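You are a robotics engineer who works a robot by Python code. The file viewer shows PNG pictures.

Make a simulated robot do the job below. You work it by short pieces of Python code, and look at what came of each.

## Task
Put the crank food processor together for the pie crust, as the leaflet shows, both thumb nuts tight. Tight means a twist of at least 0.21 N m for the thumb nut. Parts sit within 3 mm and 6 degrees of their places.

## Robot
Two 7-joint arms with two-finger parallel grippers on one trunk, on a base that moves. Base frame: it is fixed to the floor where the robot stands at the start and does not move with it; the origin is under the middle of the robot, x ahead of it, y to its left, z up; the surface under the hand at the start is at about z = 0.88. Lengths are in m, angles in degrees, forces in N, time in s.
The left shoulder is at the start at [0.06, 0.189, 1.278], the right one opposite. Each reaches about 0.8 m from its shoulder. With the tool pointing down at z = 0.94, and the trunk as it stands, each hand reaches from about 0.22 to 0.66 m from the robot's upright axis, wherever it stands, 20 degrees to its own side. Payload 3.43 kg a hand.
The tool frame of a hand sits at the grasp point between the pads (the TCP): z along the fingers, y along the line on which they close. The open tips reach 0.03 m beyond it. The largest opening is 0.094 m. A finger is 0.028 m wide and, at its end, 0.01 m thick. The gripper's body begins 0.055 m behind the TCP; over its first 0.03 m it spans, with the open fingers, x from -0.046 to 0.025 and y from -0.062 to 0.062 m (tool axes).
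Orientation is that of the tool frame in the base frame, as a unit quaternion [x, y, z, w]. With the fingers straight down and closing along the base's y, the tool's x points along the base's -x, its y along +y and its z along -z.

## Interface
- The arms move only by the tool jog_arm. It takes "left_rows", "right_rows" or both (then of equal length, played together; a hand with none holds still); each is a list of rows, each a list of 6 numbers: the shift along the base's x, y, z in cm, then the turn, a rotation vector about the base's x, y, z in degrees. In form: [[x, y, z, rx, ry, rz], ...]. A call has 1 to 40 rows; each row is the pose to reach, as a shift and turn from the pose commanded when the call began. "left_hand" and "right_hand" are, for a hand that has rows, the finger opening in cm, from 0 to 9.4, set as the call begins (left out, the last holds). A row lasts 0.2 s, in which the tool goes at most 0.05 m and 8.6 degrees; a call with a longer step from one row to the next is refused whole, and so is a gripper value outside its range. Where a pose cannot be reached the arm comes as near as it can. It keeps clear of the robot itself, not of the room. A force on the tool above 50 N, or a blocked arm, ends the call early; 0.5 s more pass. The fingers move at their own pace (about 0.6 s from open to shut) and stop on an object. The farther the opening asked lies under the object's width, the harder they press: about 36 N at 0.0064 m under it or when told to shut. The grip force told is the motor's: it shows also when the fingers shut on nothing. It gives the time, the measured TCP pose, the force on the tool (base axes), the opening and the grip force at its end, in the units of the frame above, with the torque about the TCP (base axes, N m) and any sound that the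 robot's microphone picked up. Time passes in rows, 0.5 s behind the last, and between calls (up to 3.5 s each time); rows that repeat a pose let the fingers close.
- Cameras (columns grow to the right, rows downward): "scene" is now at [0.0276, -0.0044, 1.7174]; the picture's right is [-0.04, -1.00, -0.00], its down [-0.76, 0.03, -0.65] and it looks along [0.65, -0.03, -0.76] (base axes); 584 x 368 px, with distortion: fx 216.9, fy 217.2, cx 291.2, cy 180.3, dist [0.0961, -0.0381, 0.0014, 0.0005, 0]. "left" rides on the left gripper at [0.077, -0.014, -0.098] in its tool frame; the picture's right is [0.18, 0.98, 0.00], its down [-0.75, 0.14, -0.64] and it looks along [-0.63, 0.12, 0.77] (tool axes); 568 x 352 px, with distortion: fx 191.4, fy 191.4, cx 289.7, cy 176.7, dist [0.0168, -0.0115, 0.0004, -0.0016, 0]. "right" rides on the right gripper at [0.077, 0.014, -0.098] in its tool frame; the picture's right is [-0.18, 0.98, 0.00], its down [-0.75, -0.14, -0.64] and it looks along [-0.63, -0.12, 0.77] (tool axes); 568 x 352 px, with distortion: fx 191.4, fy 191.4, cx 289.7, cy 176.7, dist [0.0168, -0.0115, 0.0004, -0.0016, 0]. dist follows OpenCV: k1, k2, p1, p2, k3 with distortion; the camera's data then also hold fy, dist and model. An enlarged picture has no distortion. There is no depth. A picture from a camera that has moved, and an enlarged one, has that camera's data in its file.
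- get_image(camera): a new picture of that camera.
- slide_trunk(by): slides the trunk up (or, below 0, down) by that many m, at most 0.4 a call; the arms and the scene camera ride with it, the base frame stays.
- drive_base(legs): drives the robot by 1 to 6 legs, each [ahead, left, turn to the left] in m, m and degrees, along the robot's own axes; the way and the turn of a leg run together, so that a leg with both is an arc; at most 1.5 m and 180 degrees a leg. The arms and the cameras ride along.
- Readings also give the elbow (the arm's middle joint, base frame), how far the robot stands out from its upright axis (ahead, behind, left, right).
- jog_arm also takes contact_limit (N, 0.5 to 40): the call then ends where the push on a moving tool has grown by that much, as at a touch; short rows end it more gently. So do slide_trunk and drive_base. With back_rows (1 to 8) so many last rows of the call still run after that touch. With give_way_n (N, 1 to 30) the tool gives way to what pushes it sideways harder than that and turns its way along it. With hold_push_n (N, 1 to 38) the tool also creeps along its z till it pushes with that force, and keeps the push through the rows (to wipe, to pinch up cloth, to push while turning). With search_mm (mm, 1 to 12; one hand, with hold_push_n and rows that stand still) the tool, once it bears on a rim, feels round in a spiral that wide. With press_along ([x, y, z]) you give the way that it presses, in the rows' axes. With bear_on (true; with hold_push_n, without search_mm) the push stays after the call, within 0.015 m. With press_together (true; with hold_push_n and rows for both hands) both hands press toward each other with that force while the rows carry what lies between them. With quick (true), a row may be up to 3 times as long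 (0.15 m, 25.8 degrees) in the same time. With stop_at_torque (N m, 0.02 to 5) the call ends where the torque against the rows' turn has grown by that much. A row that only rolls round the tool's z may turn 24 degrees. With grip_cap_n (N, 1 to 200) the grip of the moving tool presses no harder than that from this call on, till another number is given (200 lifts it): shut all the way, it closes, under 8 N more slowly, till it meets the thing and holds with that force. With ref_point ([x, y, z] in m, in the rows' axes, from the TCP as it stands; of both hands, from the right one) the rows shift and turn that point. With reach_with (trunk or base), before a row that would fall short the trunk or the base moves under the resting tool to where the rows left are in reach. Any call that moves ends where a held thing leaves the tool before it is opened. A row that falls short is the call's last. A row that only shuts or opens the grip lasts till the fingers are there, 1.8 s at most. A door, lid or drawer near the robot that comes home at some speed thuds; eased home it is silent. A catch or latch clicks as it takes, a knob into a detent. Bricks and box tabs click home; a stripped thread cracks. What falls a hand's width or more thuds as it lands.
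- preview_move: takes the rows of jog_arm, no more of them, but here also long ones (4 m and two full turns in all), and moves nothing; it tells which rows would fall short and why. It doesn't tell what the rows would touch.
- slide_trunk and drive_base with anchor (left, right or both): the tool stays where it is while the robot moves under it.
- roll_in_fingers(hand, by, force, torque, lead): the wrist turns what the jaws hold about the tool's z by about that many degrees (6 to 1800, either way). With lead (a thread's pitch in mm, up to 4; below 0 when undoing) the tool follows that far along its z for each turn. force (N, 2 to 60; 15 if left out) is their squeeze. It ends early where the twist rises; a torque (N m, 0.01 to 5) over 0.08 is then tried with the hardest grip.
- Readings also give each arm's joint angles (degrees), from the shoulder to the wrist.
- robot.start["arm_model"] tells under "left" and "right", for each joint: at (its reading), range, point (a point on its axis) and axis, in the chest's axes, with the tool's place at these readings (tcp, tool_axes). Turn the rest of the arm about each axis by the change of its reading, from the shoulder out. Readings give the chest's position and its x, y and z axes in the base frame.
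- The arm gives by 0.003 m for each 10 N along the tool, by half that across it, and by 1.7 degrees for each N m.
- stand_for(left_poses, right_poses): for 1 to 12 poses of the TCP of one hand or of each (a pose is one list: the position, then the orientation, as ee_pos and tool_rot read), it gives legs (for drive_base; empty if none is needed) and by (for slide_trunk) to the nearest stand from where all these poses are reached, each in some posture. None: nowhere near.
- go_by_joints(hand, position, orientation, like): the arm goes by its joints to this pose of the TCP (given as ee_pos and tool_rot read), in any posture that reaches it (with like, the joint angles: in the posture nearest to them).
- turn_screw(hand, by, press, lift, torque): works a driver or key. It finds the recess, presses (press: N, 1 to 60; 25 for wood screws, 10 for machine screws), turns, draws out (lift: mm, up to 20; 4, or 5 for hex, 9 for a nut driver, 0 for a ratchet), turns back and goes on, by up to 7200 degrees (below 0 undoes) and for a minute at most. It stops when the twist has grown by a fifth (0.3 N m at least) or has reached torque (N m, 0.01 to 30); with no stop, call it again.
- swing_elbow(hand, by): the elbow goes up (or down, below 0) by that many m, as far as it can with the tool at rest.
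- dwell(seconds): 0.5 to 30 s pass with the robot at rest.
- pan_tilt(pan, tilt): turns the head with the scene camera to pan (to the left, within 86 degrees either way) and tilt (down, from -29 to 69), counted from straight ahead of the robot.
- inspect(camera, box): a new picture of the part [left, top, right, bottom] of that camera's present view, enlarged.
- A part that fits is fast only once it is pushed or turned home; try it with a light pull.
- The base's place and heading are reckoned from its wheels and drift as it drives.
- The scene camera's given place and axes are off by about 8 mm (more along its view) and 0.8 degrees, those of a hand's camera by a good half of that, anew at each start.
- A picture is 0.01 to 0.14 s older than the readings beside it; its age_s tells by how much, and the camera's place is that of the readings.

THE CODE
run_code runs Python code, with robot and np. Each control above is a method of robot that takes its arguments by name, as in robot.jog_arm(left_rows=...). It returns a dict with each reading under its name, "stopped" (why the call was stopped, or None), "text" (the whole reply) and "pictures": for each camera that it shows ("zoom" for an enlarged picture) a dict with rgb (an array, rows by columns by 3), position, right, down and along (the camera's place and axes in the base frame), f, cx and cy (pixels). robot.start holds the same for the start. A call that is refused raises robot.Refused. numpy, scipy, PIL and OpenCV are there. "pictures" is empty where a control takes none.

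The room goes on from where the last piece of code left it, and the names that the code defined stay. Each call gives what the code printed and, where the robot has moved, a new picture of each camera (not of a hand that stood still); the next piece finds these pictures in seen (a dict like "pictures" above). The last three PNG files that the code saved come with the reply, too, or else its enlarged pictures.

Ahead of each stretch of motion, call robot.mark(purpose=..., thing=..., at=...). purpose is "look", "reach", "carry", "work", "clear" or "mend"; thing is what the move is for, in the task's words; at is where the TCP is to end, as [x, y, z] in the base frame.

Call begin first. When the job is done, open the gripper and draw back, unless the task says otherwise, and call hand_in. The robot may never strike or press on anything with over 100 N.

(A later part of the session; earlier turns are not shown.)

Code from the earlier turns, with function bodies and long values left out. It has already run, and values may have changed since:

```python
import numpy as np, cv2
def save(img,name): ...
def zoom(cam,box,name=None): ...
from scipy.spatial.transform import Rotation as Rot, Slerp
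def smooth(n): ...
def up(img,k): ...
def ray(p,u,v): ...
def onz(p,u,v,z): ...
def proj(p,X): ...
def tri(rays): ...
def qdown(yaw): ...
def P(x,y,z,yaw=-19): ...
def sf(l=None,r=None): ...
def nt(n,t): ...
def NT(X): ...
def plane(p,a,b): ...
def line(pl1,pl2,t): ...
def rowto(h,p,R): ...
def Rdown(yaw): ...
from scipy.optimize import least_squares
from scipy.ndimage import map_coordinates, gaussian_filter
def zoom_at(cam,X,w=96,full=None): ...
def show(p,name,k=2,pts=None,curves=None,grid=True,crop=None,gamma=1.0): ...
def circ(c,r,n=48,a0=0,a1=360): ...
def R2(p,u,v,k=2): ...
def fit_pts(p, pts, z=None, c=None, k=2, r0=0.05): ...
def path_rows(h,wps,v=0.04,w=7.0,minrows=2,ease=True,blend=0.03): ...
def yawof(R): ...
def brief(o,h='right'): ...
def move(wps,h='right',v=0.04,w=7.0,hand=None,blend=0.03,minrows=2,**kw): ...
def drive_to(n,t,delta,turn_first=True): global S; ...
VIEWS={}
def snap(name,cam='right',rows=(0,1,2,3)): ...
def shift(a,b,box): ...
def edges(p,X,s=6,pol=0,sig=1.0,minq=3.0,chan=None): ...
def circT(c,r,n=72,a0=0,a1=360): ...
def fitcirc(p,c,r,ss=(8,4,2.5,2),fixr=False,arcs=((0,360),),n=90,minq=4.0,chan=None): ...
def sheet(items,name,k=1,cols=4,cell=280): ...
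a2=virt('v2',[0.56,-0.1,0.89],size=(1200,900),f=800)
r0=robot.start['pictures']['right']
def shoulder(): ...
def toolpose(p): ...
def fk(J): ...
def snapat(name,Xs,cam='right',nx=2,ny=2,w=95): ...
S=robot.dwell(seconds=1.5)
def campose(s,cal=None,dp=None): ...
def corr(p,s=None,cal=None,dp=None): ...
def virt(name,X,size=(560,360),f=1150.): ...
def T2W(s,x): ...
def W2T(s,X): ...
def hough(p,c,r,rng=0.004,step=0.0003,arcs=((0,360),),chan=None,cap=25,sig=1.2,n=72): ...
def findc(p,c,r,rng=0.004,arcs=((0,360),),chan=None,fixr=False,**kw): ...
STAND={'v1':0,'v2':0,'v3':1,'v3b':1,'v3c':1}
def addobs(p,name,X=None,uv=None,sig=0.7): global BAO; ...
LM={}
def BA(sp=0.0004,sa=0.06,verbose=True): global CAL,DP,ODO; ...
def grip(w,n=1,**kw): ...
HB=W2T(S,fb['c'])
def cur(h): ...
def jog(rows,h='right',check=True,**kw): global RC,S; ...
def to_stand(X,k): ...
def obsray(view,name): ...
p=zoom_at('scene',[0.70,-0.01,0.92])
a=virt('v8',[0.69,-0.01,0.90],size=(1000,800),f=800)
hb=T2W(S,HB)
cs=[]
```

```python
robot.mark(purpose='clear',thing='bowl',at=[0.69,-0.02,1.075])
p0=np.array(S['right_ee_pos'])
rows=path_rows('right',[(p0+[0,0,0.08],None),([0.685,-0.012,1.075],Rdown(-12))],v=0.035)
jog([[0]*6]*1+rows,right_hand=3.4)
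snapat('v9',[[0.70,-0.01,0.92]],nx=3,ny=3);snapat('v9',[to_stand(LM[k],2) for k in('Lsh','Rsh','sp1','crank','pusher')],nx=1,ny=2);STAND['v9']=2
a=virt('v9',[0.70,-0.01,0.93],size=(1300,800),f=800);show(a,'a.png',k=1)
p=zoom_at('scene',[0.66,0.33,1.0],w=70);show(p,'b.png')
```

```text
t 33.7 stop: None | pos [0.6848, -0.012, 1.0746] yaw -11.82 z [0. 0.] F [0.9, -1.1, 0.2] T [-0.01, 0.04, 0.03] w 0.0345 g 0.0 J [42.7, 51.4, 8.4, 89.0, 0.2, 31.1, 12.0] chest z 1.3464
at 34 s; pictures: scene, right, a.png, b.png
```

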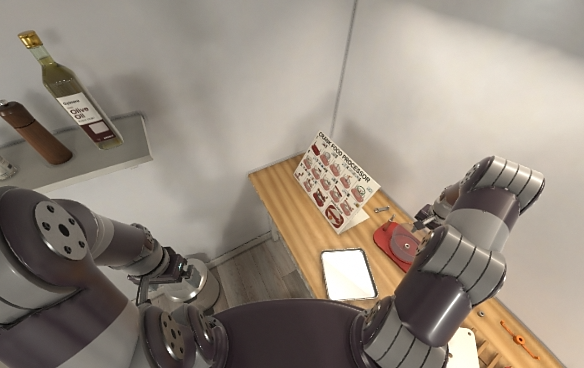

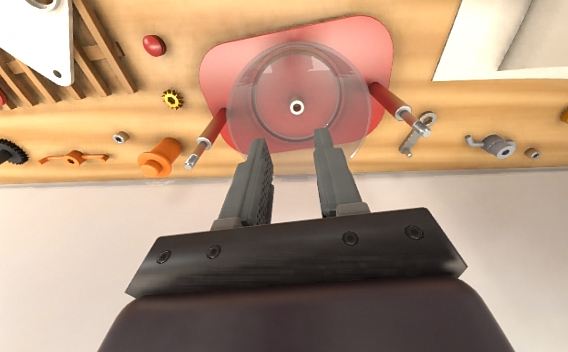

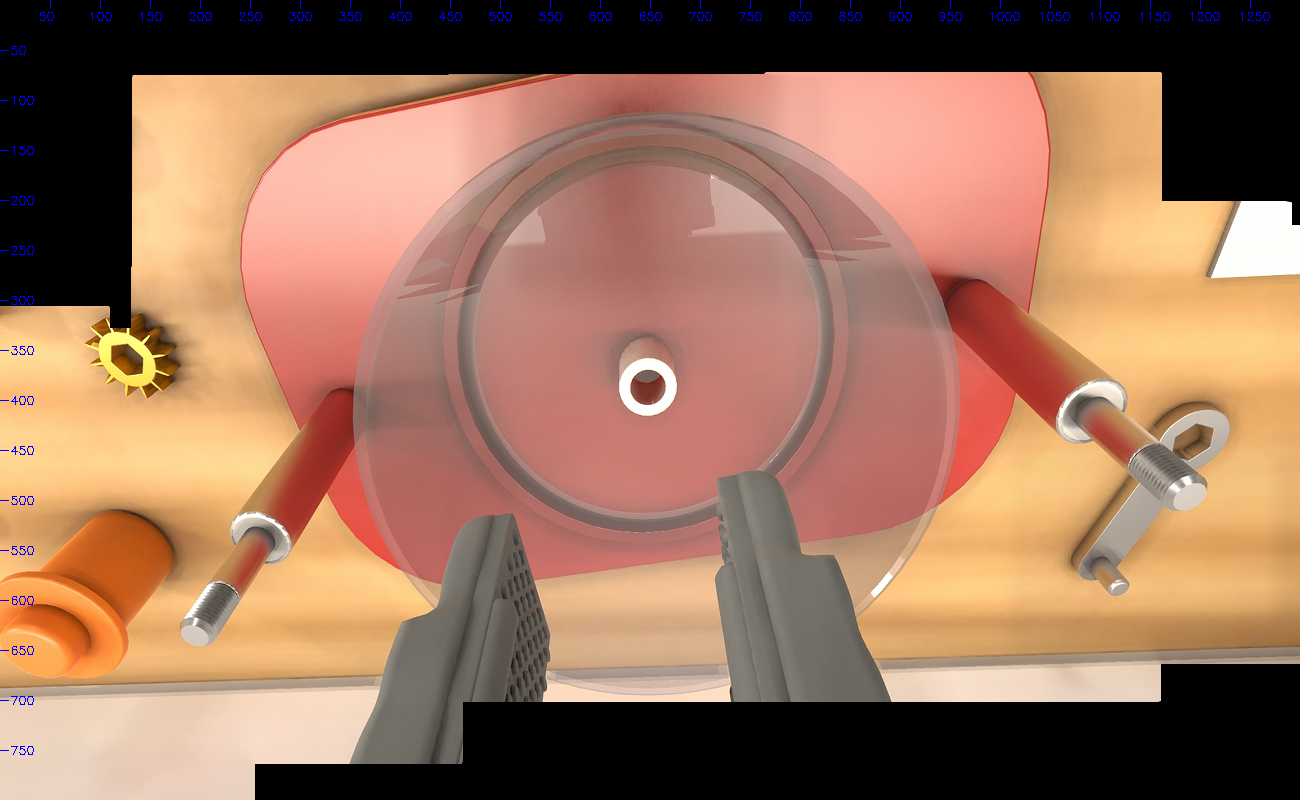

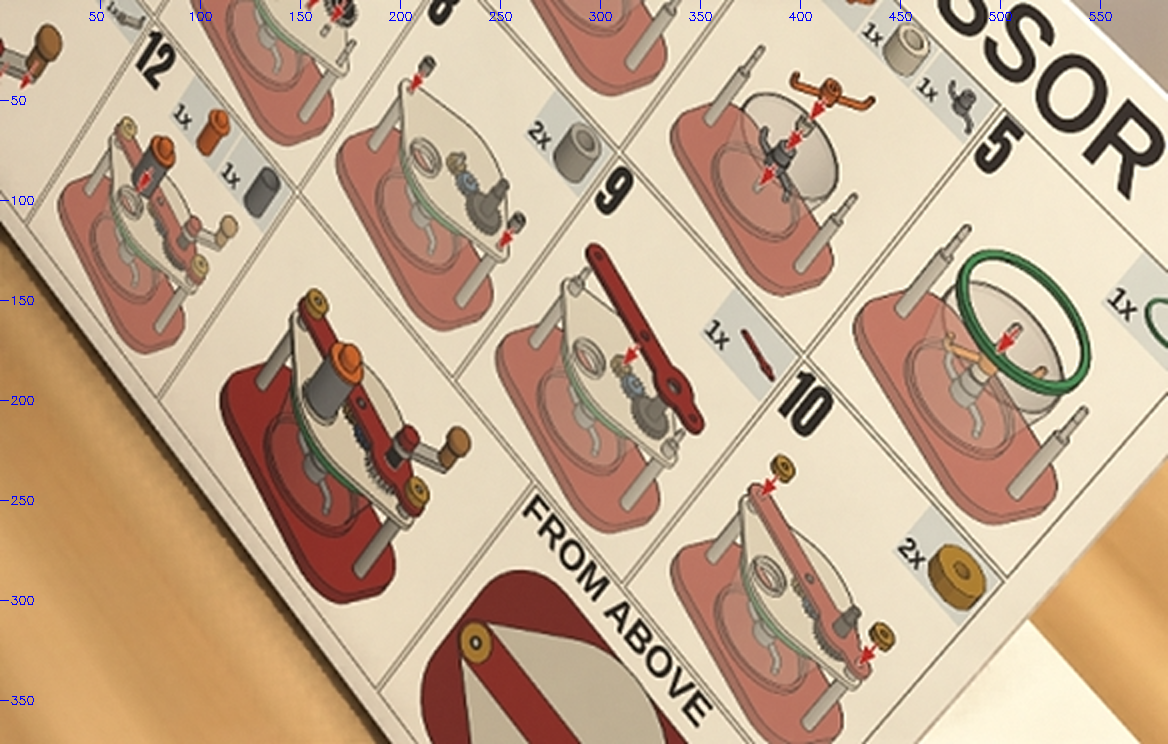

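```python
snapat('v9',[[0.89,0.29,0.91],[0.94,0.36,0.89],[0.9,0.39,0.885],[0.55,-0.277,0.9],[0.587,-0.5,0.89],[0.645,-0.4,0.89]],nx=1,ny=2)
items=[]
for nm,r in [('Lsh',0.0079),('Rsh',0.0079),('sp1',0.0079),('lidhole',0.0049)]:
    c=to_stand(LM[nm],2);p=virt('v9',c,size=(560,480));f=findc(p,c,r,rng=0.003)
    items.append((p,[circ(f['c'],f['r'],32)],f"{nm} {f['frac']:.2f}",f['c']));print(nm,f['c']-c,round(f['r'],4),round(f['frac'],2))
    if f['frac']>0.6: addobs(p,nm,f['c'])
c=[0.6997,-0.0115,0.920]
for v in('v9','v8'):
    p=virt(v,c,size=(560,480));f=findc(p,c,0.0091,rng=0.003);items.append((p,[circ(f['c'],f['r'],32)],f"boss {f['frac']:.2f}",f['c']));print(f['c'],f['r']);addobs(p,'boss2',f['c'])
f=findc(p,c,0.0055,rng=0.002);print('boss hole',f['r'])
for nm,uv in [('Ltip',(1186,494)),('Rtip',(196,635))]:
    o,d=ray(a,*uv);sh_=to_stand(LM[nm[0]+'sh'],2);s_=((sh_-o)[:2]@d[:2])/(d[:2]@d[:2]);print(nm,o+s_*d,sh_)
sheet(items,'a.png',cols=6,cell=200)
BA()
show(virt('v9',[0.9,0.32,0.9],size=(600,360)),'b.png')
pz=zoom_at('scene',[0.665,0.31,1.03],w=44)
show(pz,'c.png')
```

```text
Lsh [-0.0031 -0.0008  0.    ] 0.0079 0.81
Rsh [-0.0027  0.0005  0.    ] 0.0077 0.67
sp1 [-0.0025  0.0004  0.    ] 0.0079 1.0
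lidhole [-0.0024  0.0004  0.    ] 0.0048 1.0
[ 0.6995 -0.0104  0.92  ] 0.009033825634040706
[ 0.7003 -0.0115  0.92  ] 0.009087023261800949
boss hole 0.005487937969691958
Ltip [0.7244 0.0928 1.0241] [0.7249 0.092  0.9857]
Rtip [ 0.6762 -0.1136  1.0264] [ 0.6779 -0.1128  0.9857]
cal mm [-0.8552 -0.3884  1.5183] +- [1.0968 0.3273 0.853 ] deg [0.3107 0.3043 0.025 ] +- [0.112  0.1276 0.0823] finger [-0.7302  0.7499 -0.0496] chi2 29.548013801084256 dof 32
pose corr {'v1': [-0.25, 0.1, 0.07, 0.01, 0.02, 0.05], 'v2': [0.25, -0.1, -0.43, 0.0, -0.02, -0.03], 'v4': [-0.15, -0.37, -0.0, -0.01, 0.0, 0.0], 'v5': [0.15, 0.37, 0.0, 0.0, -0.0, -0.0], 'v7': [-1.37, -0.26, -0.09, -0.01, 0.06, -0.05], 'v8': [0.2, 0.42, 0.03, 0.0, -0.0, 0.0], 'v9': [0.63, -0.13, 0.42, -0.01, -0.03, 0.03]}
odo {2: array([-0.0001, -0.0015,  0.0001])}
big []
{'blue': [0.4964, -0.0922, 0.8905], 'sp1': [0.6485, -0.2984, 0.8941], 'lidhole': [0.5501, -0.2778, 0.9025], 'pusher': [0.6947, -0.2375, 0.9394], 'Lsh': [0.7232, 0.0926, 0.9854], 'boss0': [0.4863, 0.3717, 0.9002], 'crank': [0.8087, 0.1666, 0.8863], 'boss1': [0.5325, 0.4136, 0.9064], 'Rsh': [0.6766, -0.1118, 0.9853], 'boss2': [0.7001, -0.0093, 0.9213]}
at 34 s; pictures: a.png, b.png, c.png
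```

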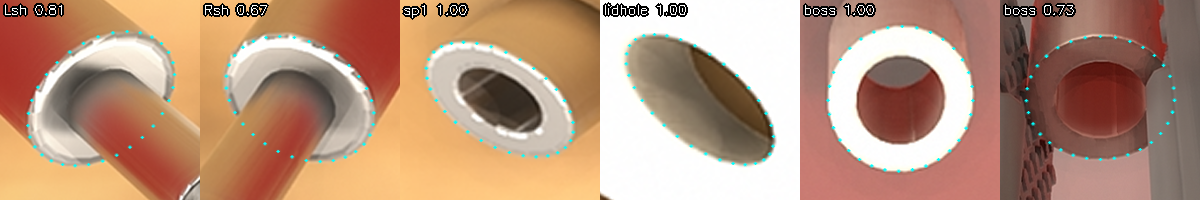

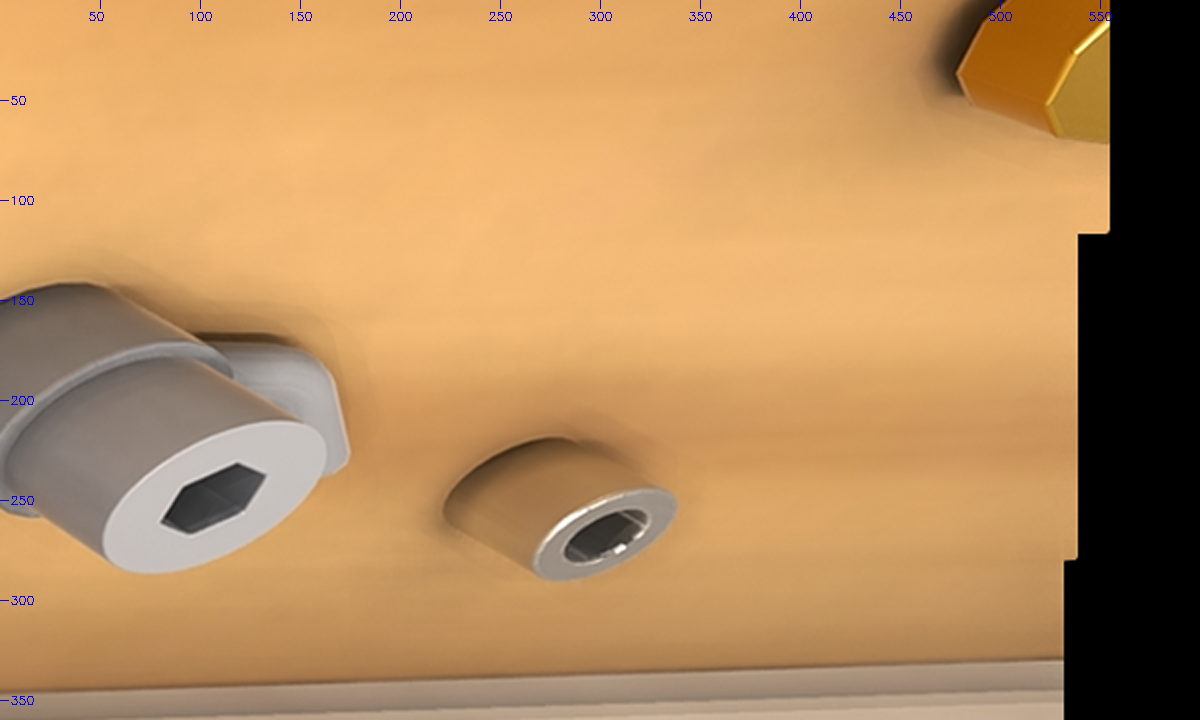

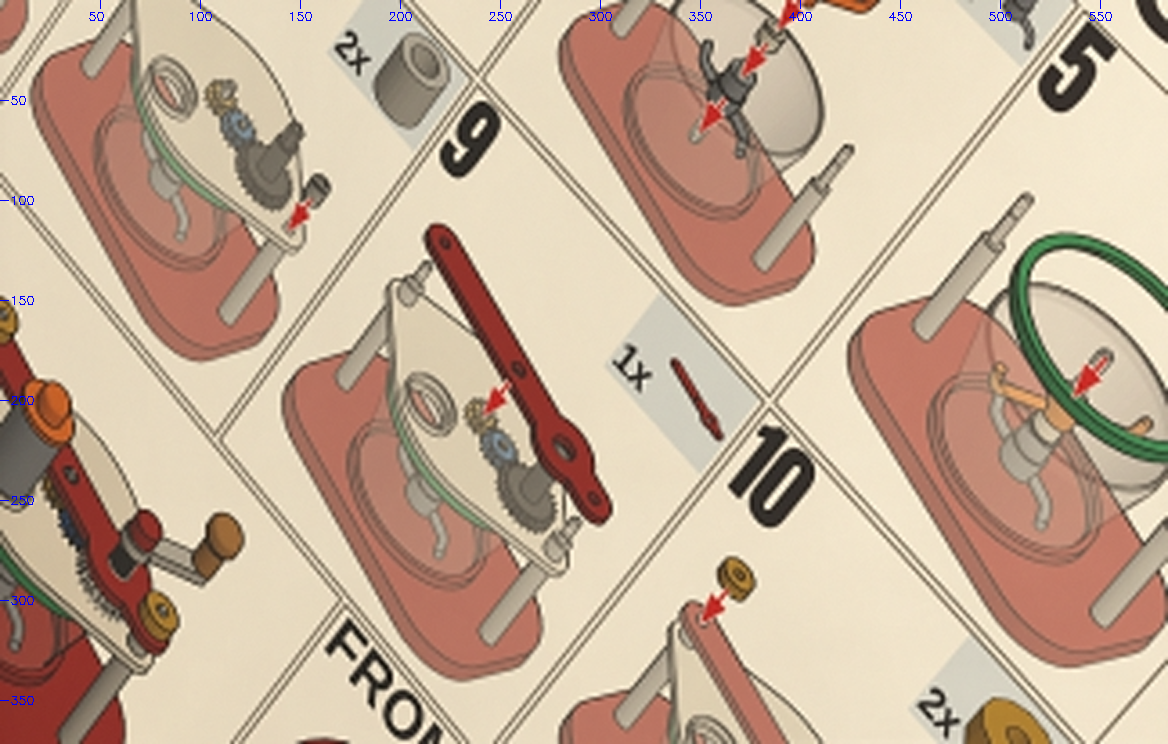

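```python
def hexT(c,af,th,m=7,lo=0.15):
    """hexagon, across-flats af, a vertex at angle th (deg)"""
    Rv=af/np.sqrt(3);a=np.radians(th+60*np.arange(7));V=np.array(c)+Rv*np.stack([np.cos(a),np.sin(a),0*a],1)
    s=np.linspace(lo,1-lo,m)
    X=np.concatenate([V[i]+s[:,None]*(V[i+1]-V[i]) for i in range(6)]);Tn=np.repeat((V[1:]-V[:-1])/Rv,m,0)
    return X,Tn
def gradscore(p,X,Tn,D,cap=25,sig=1.0):
    q=proj(p,X);t=proj(p,X+1e-4*Tn)-q;t/=np.linalg.norm(t,axis=1)[:,None];nr=np.stack([t[:,1],-t[:,0]],1)
    if '_gr' not in p: p['_gr']=np.gradient(gaussian_filter(p['rgb'].astype(np.float32),(sig,sig,0)),axis=(0,1))
    gy,gx=p['_gr'];Q=proj(p,(X[None]+D[:,None]).reshape(-1,3)).reshape(len(D),len(X),2)
    g=np.stack([map_coordinates(gx[...,k],[Q[...,1],Q[...,0]],order=1)*nr[:,0]+map_coordinates(gy[...,k],[Q[...,1],Q[...,0]],order=1)*nr[:,1] for k in range(3)],-1)
    return np.sqrt(np.minimum(np.linalg.norm(g,axis=2),cap)).mean(1)
def findhex(p,c,af,rng=0.002,ths=np.arange(0,60,3),fixaf=False):
    c=np.array(c,float);ds=np.linspace(-rng,rng,21);D=np.array([[a,b,0] for a in ds for b in ds]);best=(-1,)
    for th in ths:
        s=gradscore(p,*hexT(c,af,th),D)
        if s.max()>best[0]: best=(s.max(),th,D[s.argmax()])
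    x=np.array([*(c+best[2])[:2],af,best[1]*1e-4])
    cv=lambda x:hexT([x[0],x[1],c[2]],af if fixaf else x[2],x[3]*1e4)
    for s in (3,2.5,2):
        e,nr,ok,m=edges(p,cv(x),s,minq=2.0);f=lambda x:((proj(p,cv(x)[0])-e)*nr).sum(1)[ok]
        x=least_squares(f,x,loss='cauchy',f_scale=0.5,x_scale=1e-4).x
    r=f(x);return dict(c=np.array([x[0],x[1],c[2]]),af=af if fixaf else x[2],th=(x[3]*1e4)%60,frac=(np.abs(r)<0.8).sum()/len(ok),curve=cv(x)[0])
p9=virt('v9',[0.9,0.32,0.9],size=(600,360));p7=virt('v7',[0.9,0.31,0.9],size=(560,360))
Xh,e=tri([R2(p9,213,498),R2(p7,251,490)]);print('hook top',Xh,NT(Xh),e)
Xs,e=tri([R2(p9,605,535),R2(p7,661,451)]);print('sp2',Xs,NT(Xs),e, onz(p9,302.3,267.3,0.894))
items=[]
for nm,v,c,af in [('hook','v9',Xh,0.009),('hook','v7',Xh,0.009),('wiper','v2',onz(corr(a2,VIEWS['v2']['S']),83,680,0.896),0.009),('yellow','v1',[0.634,-0.174,0.8905],0.009),('crank','v2',LM['crank'],0.013)]:
    p=virt(v,c,size=(400,300));f=findhex(p,c,af,rng=0.003);print(nm,v,f['c'],round(f['af'],4),round(f['th'],1),f['frac']);items.append((p,[f['curve']],nm,f['c']))
sheet(items,'a.png',cols=5,cell=240)
pw=virt('v9',[0.647,-0.40,0.89],size=(600,300));show(pw,'b.png')
pw1=virt('v1',[0.647,-0.40,0.89],size=(600,500));show(pw1,'c.png')
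```

```text
hook top [0.8938 0.2686 0.9115] [0.7537 0.5501 0.9115] [np.float64(0.35), np.float64(0.35)]
sp2 [0.9446 0.3418 0.8909] [0.7773 0.636  0.8909] [np.float64(0.38), np.float64(0.38)] [0.9409 0.3378 0.894 ]
hook v9 [0.8939 0.2682 0.9115] 0.0098 47.7 1.0
hook v7 [0.8907 0.2672 0.9115] 0.0093 12.9 0.42857142857142855
wiper v2 [ 0.6475 -0.4136  0.896 ] 0.0098 39.4 1.0
yellow v1 [ 0.6339 -0.1761  0.8905] 0.0101 14.9 1.0
crank v2 [0.8085 0.167  0.8863] 0.0129 52.9 1.0
at 34 s; pictures: a.png, b.png, c.png
```

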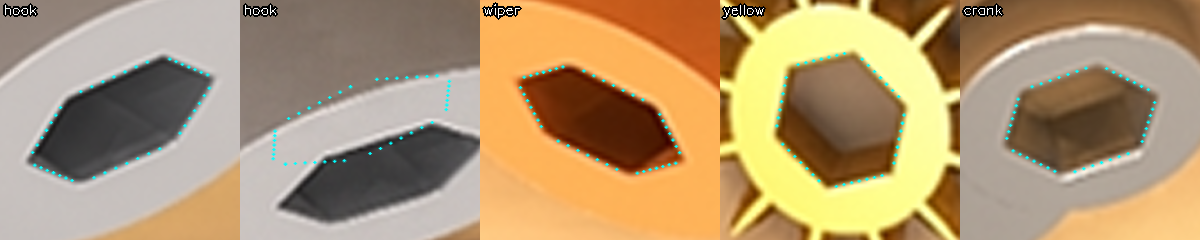

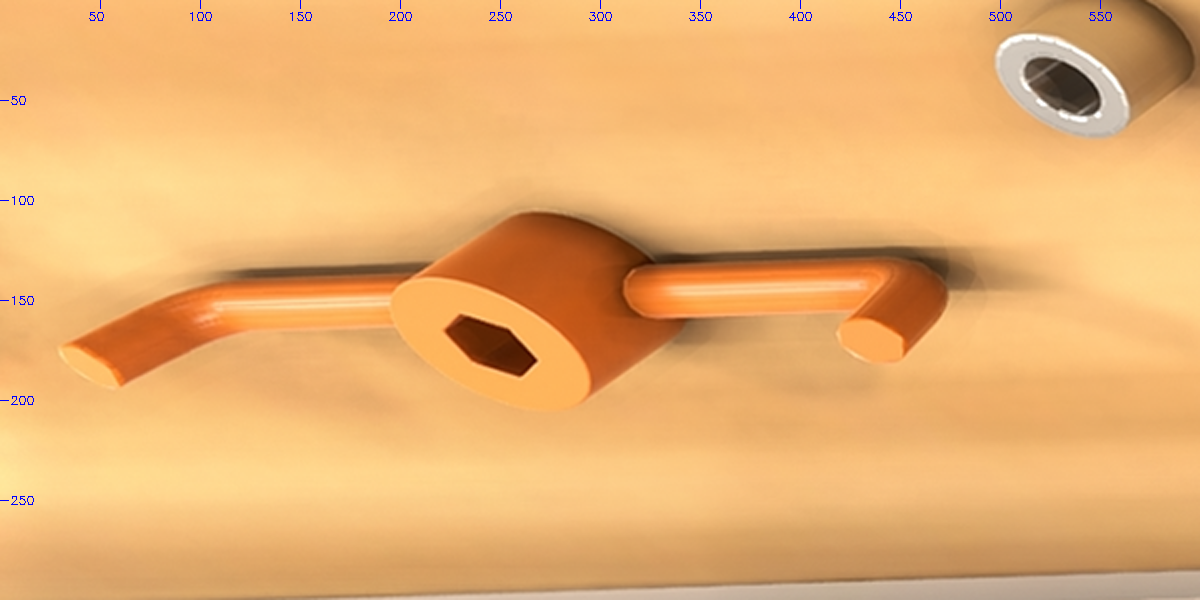

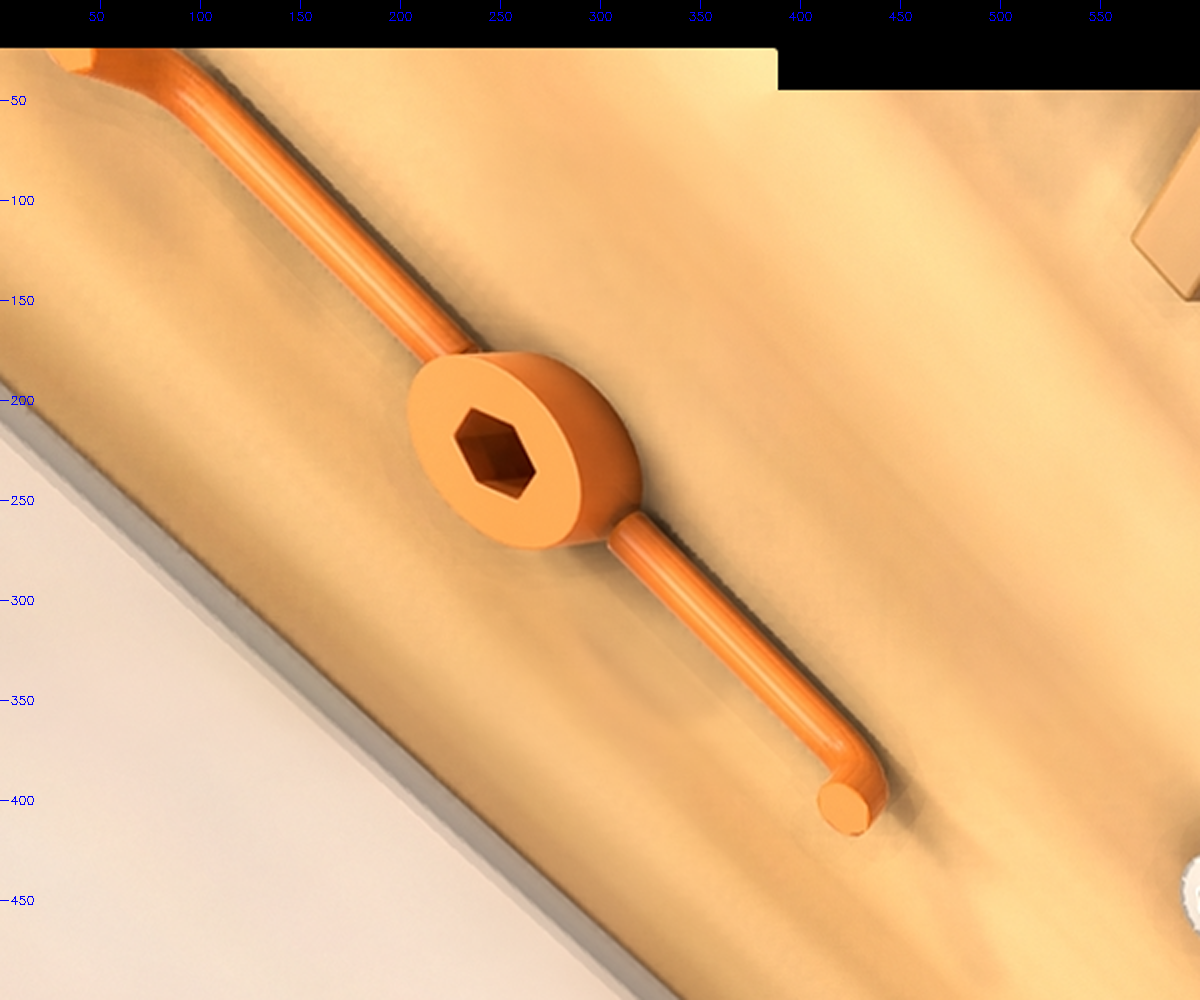

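```python
robot.mark(purpose='reach',thing='shaft',at=[0.2855,-0.405,1.0])
move([([0.60,-0.11,1.085],None),([0.2855,-0.405,1.06],Rdown(-13))],hand=3.0)
snapat('v10',[[0.2855,-0.405,0.96]],nx=2,ny=3);STAND['v10']=2
a=virt('v10',[0.2855,-0.405,0.96],size=(600,600));show(a,'a.png',k=2)
```

```text
t 38.0 stop: None | pos [0.2855, -0.406, 1.062] yaw -12.63 z [-0.0013  0.0062] F [-0.3, 0.3, 0.8] T [0.03, -0.01, -0.01] w 0.0304 g 0.1 J [125.5, 43.6, 17.3, 98.7, -0.3, 20.6, -69.4] chest z 1.3456
at 38 s; pictures: scene, right, a.png
```

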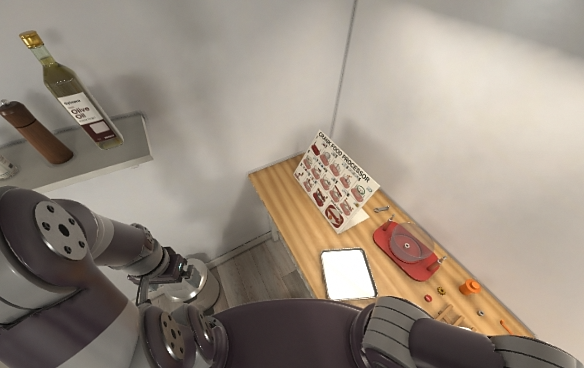

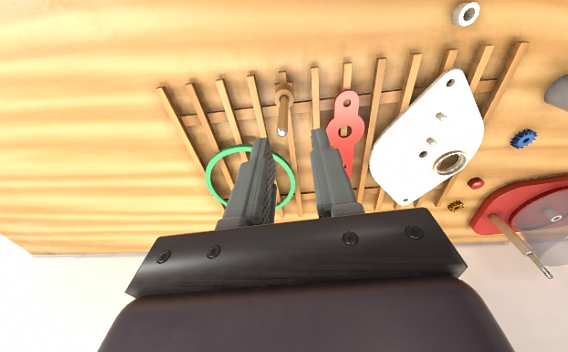

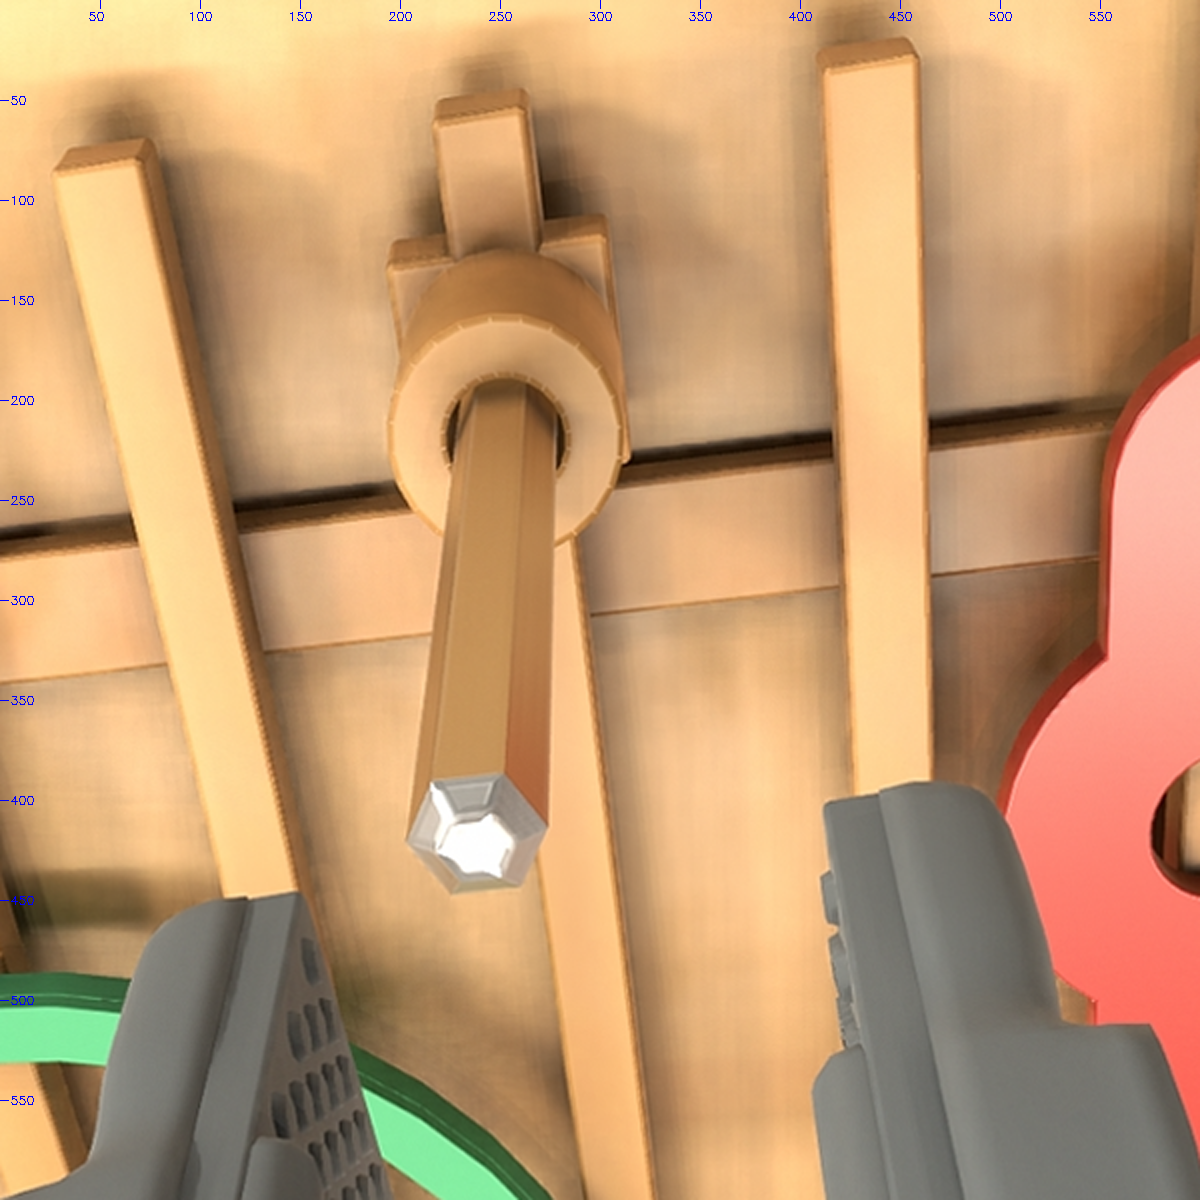

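```python
V=[(432,781),(503,773),(548,825),(522,884),(455,892),(407,835)]
def hexres(x,af=0.009):
    Rv=af/np.sqrt(3);an=np.radians(x[3]-60*np.arange(6));Xs=x[:3]+Rv*np.stack([np.cos(an),np.sin(an),0*an],1)
    return (proj(a,Xs)-((np.array(V)+0.5)/2-0.5)).ravel()
best=min([least_squares(hexres,[0.285,-0.41,1.0,th],x_scale=[1e-3,1e-3,1e-3,1]) for th in range(0,360,60)],key=lambda s:s.cost)
print(best.x,best.fun.round(1))
for z in (0.915,0.92,0.925):
    f=findc(a,onz(a,252.5,215,z),0.0115*(1.1585-z)/0.2385,rng=0.002);print(f['c'],f['r'],f['frac'])
r0c=corr(r0,robot.start)
print(tri([ray(r0c,307,57),ray(a,238,423)]),tri([ray(r0c,303,46),ray(a,252.5,215)]))
snapat('v10',[[0.55,-0.277,0.9],[0.496,-0.092,0.89],[0.29,-0.195,0.895],[0.44,-0.24,0.9],[0.35,-0.35,0.9],[0.42,-0.52,0.9],[0.676,-0.112,0.985]],nx=2,ny=2)
show(virt('v10',[0.40,-0.28,0.9],size=(1300,900),f=900),'a.png',k=1)
```

```text
[   0.2825   -0.4139    1.003  -166.3138] [ 0.6 -0.7  0.6 -0.7 -0.1 -0.3 -0.5 -0.3 -1.3 -0.6  0.6  2.6]
[ 0.2822 -0.4139  0.915 ] 0.011592876122046958 0.7888888888888889
[ 0.2808 -0.4131  0.92  ] 0.011355081702467582 0.7888888888888889
[ 0.2794 -0.4123  0.925 ] 0.01111728733277895 0.7888888888888889
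(array([ 0.2823, -0.4108,  1.0104]), [np.float64(2.73), np.float64(2.73)]) (array([ 0.28  , -0.4106,  0.9255]), [np.float64(2.0), np.float64(2.0)])
at 38 s; pictures: a.png
```

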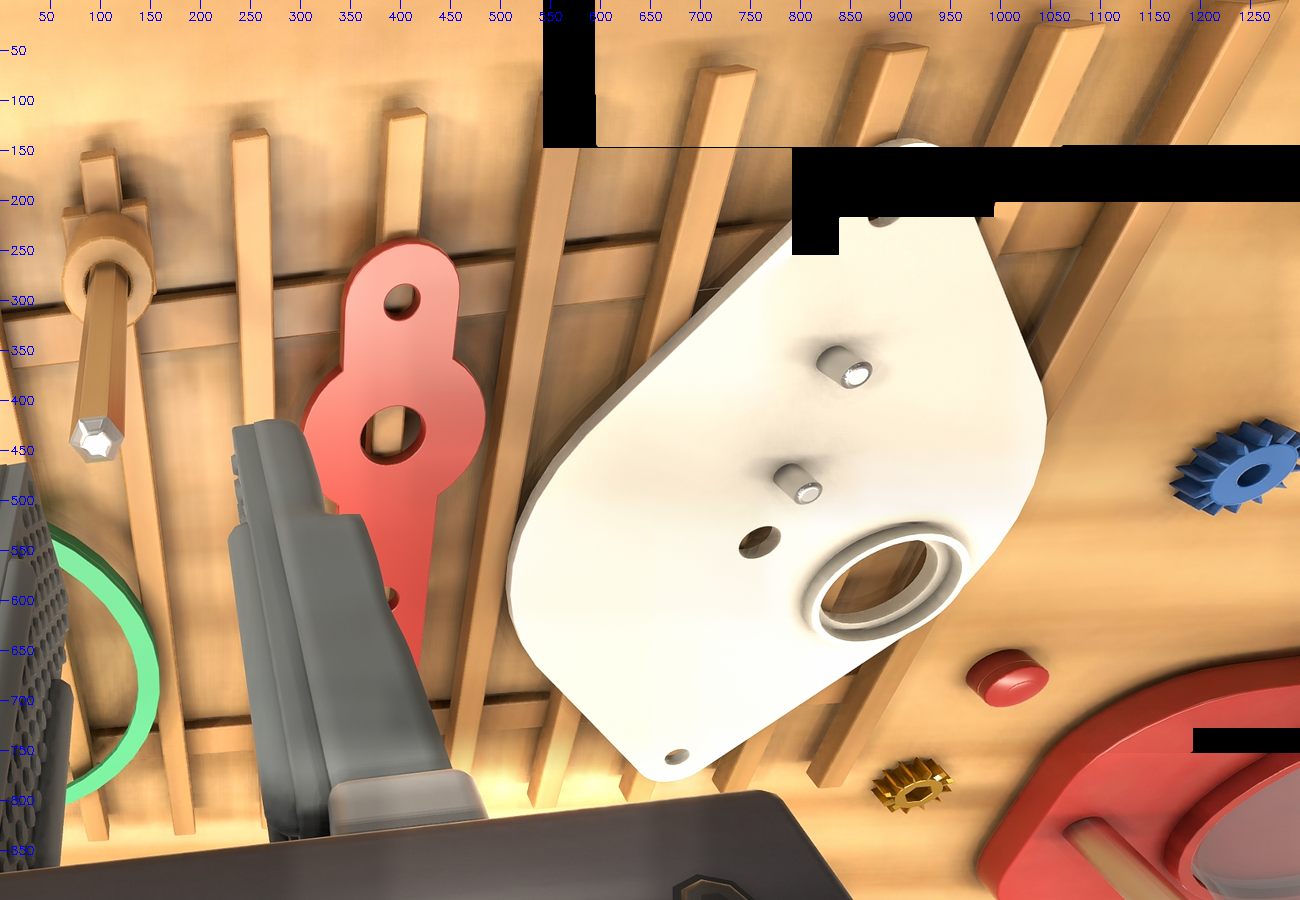

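```python
items=[]
for nm,r in [('blue',0.0043),('lidhole',0.0049)]:
    c=to_stand(LM[nm],2);p=virt('v10',c,size=(560,480));f=findc(p,c,r,rng=0.006);print(nm,f['c']-c,f['r'],f['frac'])
    if f['frac']>0.8: addobs(p,nm,f['c'])
SH=best.x[:3].copy()
robot.mark(purpose='reach',thing='shaft',at=[SH[0],SH[1],1.01])
move([([SH[0],SH[1],1.042],Rdown(8)),([SH[0],SH[1],1.010],Rdown(13.7))],v=0.02,blend=0.008)
snapat('v11',[[SH[0],SH[1],0.97]],nx=1,ny=3);STAND['v11']=2
a=virt('v11',[SH[0],SH[1],0.985],size=(560,560))
f=findhex(a,SH,0.009,rng=0.003,ths=np.arange(5,25,3),fixaf=True);print(f['c'],f['th'],f['frac'],W2T(S,f['c']))
show(a,'a.png',k=2,curves=[f['curve']])
```

```text
blue [-0.0007  0.0007  0.    ] 0.004206982431552427 1.0
lidhole [-0.0014 -0.      0.    ] 0.0046717024147232625 1.0
t 39.8 stop: None | pos [0.2842, -0.4125, 1.0085] yaw 13.33 z [0.0037 0.0025] F [-0.1, -0.4, -0.2] T [-0.02, 0.0, 0.03] w 0.0304 g 0.1 J [126.2, 52.1, 18.8, 92.3, 0.5, 16.9, -97.0] chest z 1.3456
[ 0.2843 -0.4126  1.003 ] 13.929334904396928 0.5952380952380952 [-0.0001 -0.0001  0.0055]
at 40 s; pictures: scene, right, a.png
```

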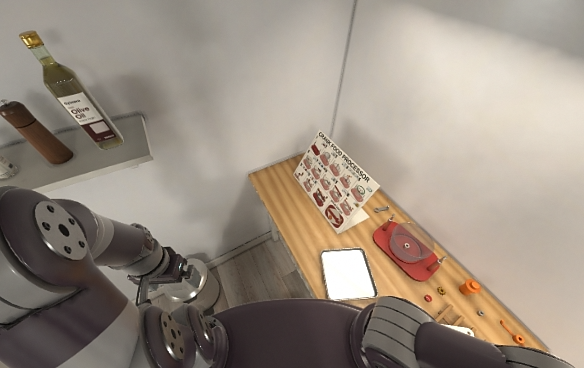

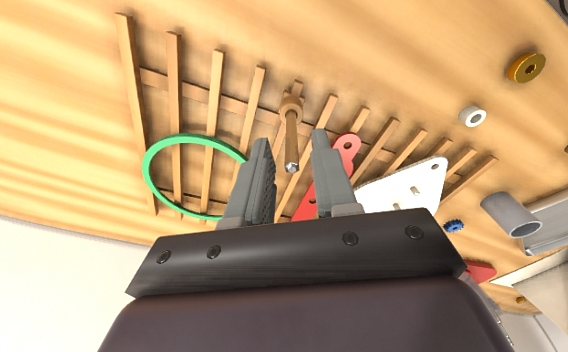

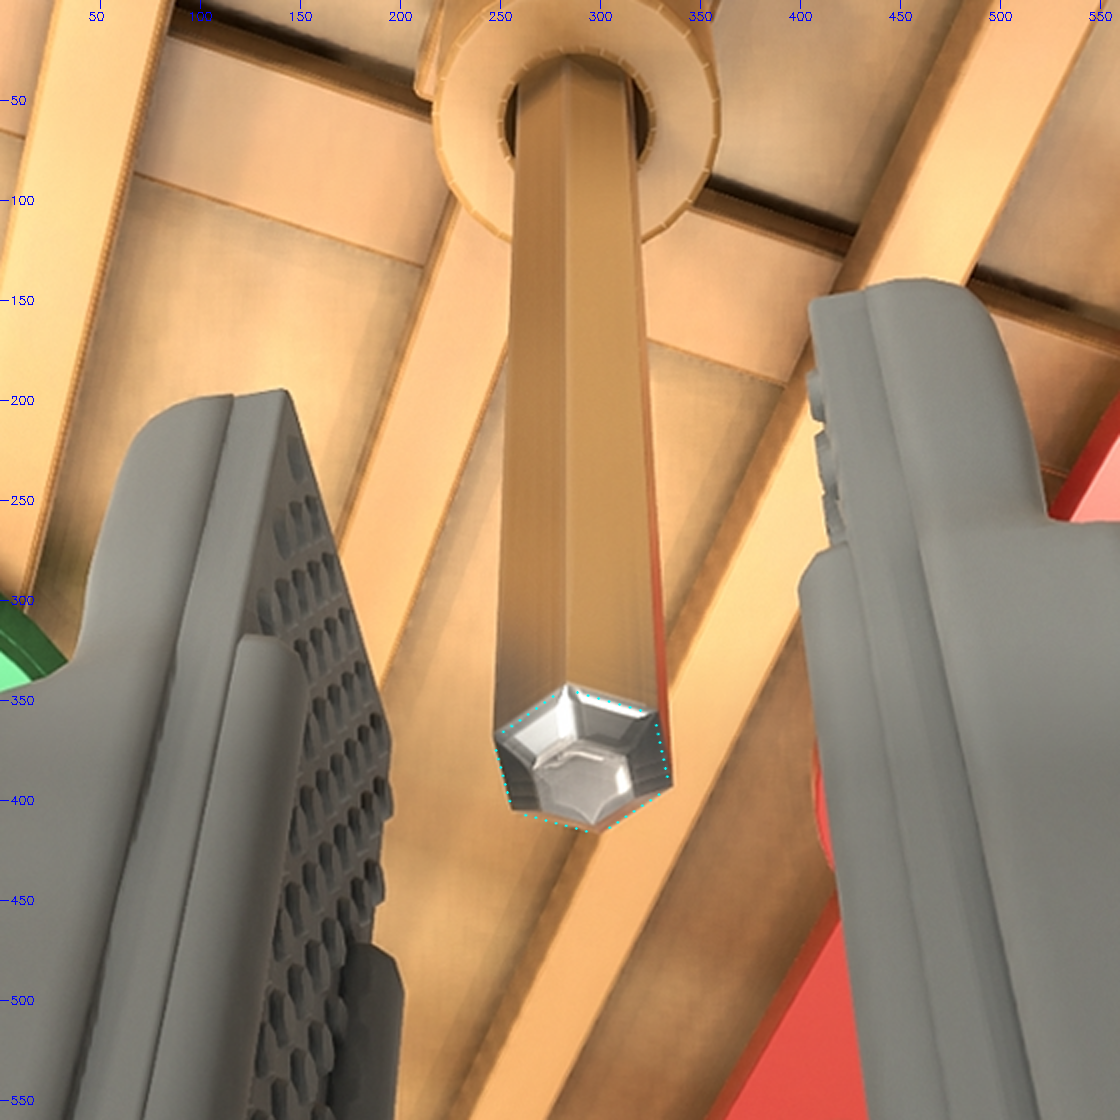

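```python
snapat('v11',[[0.29,-0.195,0.895],[0.237,-0.175,0.89],[0.32,-0.52,0.905],[0.40,-0.59,0.905]],nx=2,ny=2)
grip(0)
p0=np.array(S['right_ee_pos'])
robot.mark(purpose='carry',thing='shaft',at=[0.70,-0.0108,1.013])
BC=to_stand(LM['boss2'],2);print(BC)
move([(p0+[0,0,0.045],None)],v=0.02)
move([([0.33,-0.34,1.10],None),([0.56,-0.03,1.125],Rdown(-12.8)),([BC[0],BC[1],1.115],None),([BC[0],BC[1],1.055],None)],blend=0.03)
snapat('v12',[[BC[0],BC[1],0.94]],nx=1,ny=3);STAND['v12']=2
a=virt('v12',[BC[0],BC[1],0.945],size=(400,400));show(a,'a.png',k=3)
```

```text
t 40.4 stop: None | pos [0.2845, -0.4128, 1.0088] yaw 13.33 z [0.0035 0.0044] F [0.0, 0.2, -0.5] T [0.0, 0.0, 0.0] w 0.0083 g 36.5 J [126.1, 52.2, 18.7, 92.1, 0.5, 17.2, -96.9] chest z 1.3456
[ 0.7001 -0.0108  0.9213]
t 41.7 stop: None | pos [0.2828, -0.4118, 1.0535] yaw 13.33 z [0.0035 0.0044] F [0.2, 0.7, -0.8] T [-0.04, 0.0, 0.01] w 0.0083 g 35.9 J [126.2, 45.1, 17.7, 96.3, 0.5, 21.1, -96.9] chest z 1.3456
t 46.6 stop: None | pos [0.7029, -0.0097, 1.0564] yaw -12.63 z [-0.0018  0.0022] F [-0.4, -0.1, -0.8] T [0.01, -0.01, -0.01] w 0.0083 g 36.2 J [42.6, 55.1, 11.5, 80.3, 0.3, 33.2, 12.9] chest z 1.3474
at 47 s; pictures: scene, right, a.png
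```

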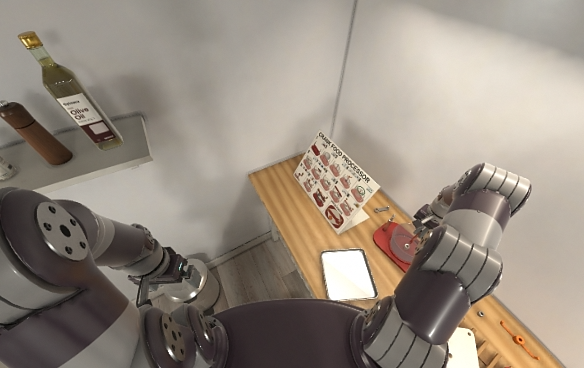

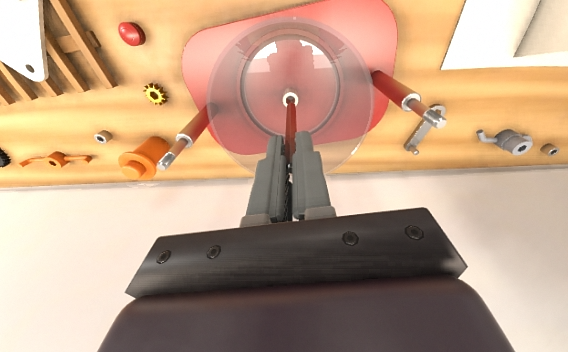

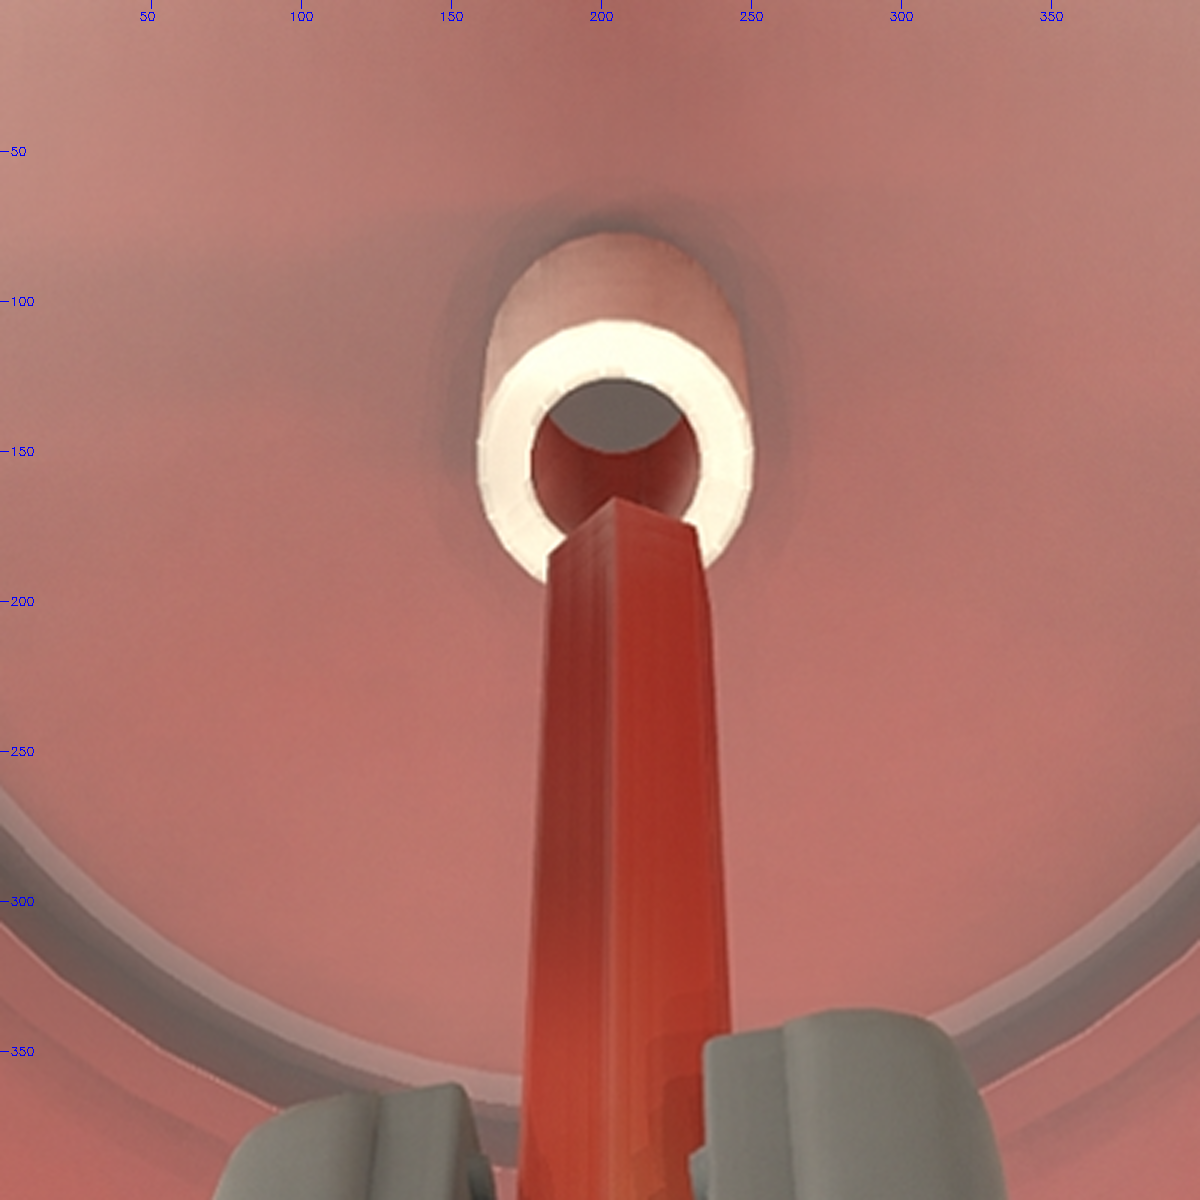

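```python
V=np.array([(549,555),(616,497),(696,526)]);V=(V+0.5)/3-0.5
yw=yawof(Rot.from_quat(S['right_tool_rot']))
def lower(z):
    def res(x):
        an=np.radians(yw+180+np.array([60,0,-60]));Xs=np.r_[x,z]+0.009/np.sqrt(3)*np.stack([np.cos(an),np.sin(an),0*an],1)
        return (proj(a,Xs)-V).ravel()
    s=least_squares(res,[0.7,-0.01],x_scale=1e-3);return np.r_[s.x,z],s.fun
for z in (0.942,0.945,0.948):
    X,r=lower(z);print(z,X,W2T(S,X),r.round(1))
f=findc(a,BC,0.0091,rng=0.003,arcs=((40,290),));print('boss',f['c'],f['r'],f['frac'],W2T(S,f['c']));addobs(a,'boss2',f['c'])
a11=virt('v11',[SH[0],SH[1],0.94],size=(400,400));a10=virt('v10',[SH[0],SH[1],0.92],size=(400,400))
f1=findc(a11,[0.284,-0.4126,0.916],0.0115,rng=0.003);f0=findc(a10,[0.282,-0.4139,0.916],0.0115,rng=0.003);print(f1['c'],f1['r'],f0['c'],f0['r'],W2T(VIEWS['v11']['S'],f1['c']))
```

```text
0.942 [ 0.7007 -0.0091  0.942 ] [ 0.002  -0.0001  0.1144] [ 0.3 -0.3 -0.3  0.1  0.   0.2]
0.945 [ 0.6998 -0.0087  0.945 ] [0.003  0.0001 0.1114] [-0.  -0.2 -0.4 -0.   0.4  0.2]
0.948 [ 0.6989 -0.0083  0.948 ] [0.004  0.0003 0.1084] [-0.4 -0.  -0.4 -0.1  0.8  0.2]
boss [ 0.7    -0.0099  0.9213] 0.009043227386393092 0.9838709677419355 [ 0.0024 -0.0011  0.1351]
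[ 0.2831 -0.4128  0.916 ] 0.01155701507418032 [ 0.2819 -0.4137  0.916 ] 0.011553047080143609 [ 0.0015 -0.0002  0.0925]
at 47 s; pictures: none, as the robot has not moved
```

```python
def lower_by(dx,dy,dz,step=0.004,lim=4,yaw=0,first=2,tilt=(0,0),**kw):
    n=int(np.ceil(dz/step));rows=[]
    for i in range(1,n+1):
        s=min(1,i/first);rows.append([100*dx*s,100*dy*s,-100*dz*i/n,tilt[0]*s,tilt[1]*s,yaw*s])
    z0=S['right_ee_pos'][2];jog(rows,contact_limit=lim,**kw);print('sank',round(z0-S['right_ee_pos'][2],4))
lower_by(-0.0002,-0.0011,0.048,lim=4)
```

```text
t 48.5 stop: stopped in row 7 (right hand): the force on the tool changed by as much as was asked; the commanded pose now lies on the row's line, as far along as the tool got | pos [0.7004, -0.0136, 1.0363] yaw -12.52 z [-0.0055  0.0046] F [-1.5, 0.8, 0.8] T [0.01, 0.09, 0.02] w 0.0083 g 35.8 J [42.8, 57.7, 12.2, 78.8, 0.3, 31.6, 12.6] chest z 1.3473
   >> stopped in row 7 (right hand): the force on the tool changed by as much as was asked; the commanded pose now lies on the row's line, as far along as the tool got
sank 0.0201
at 49 s; pictures: scene, right
```

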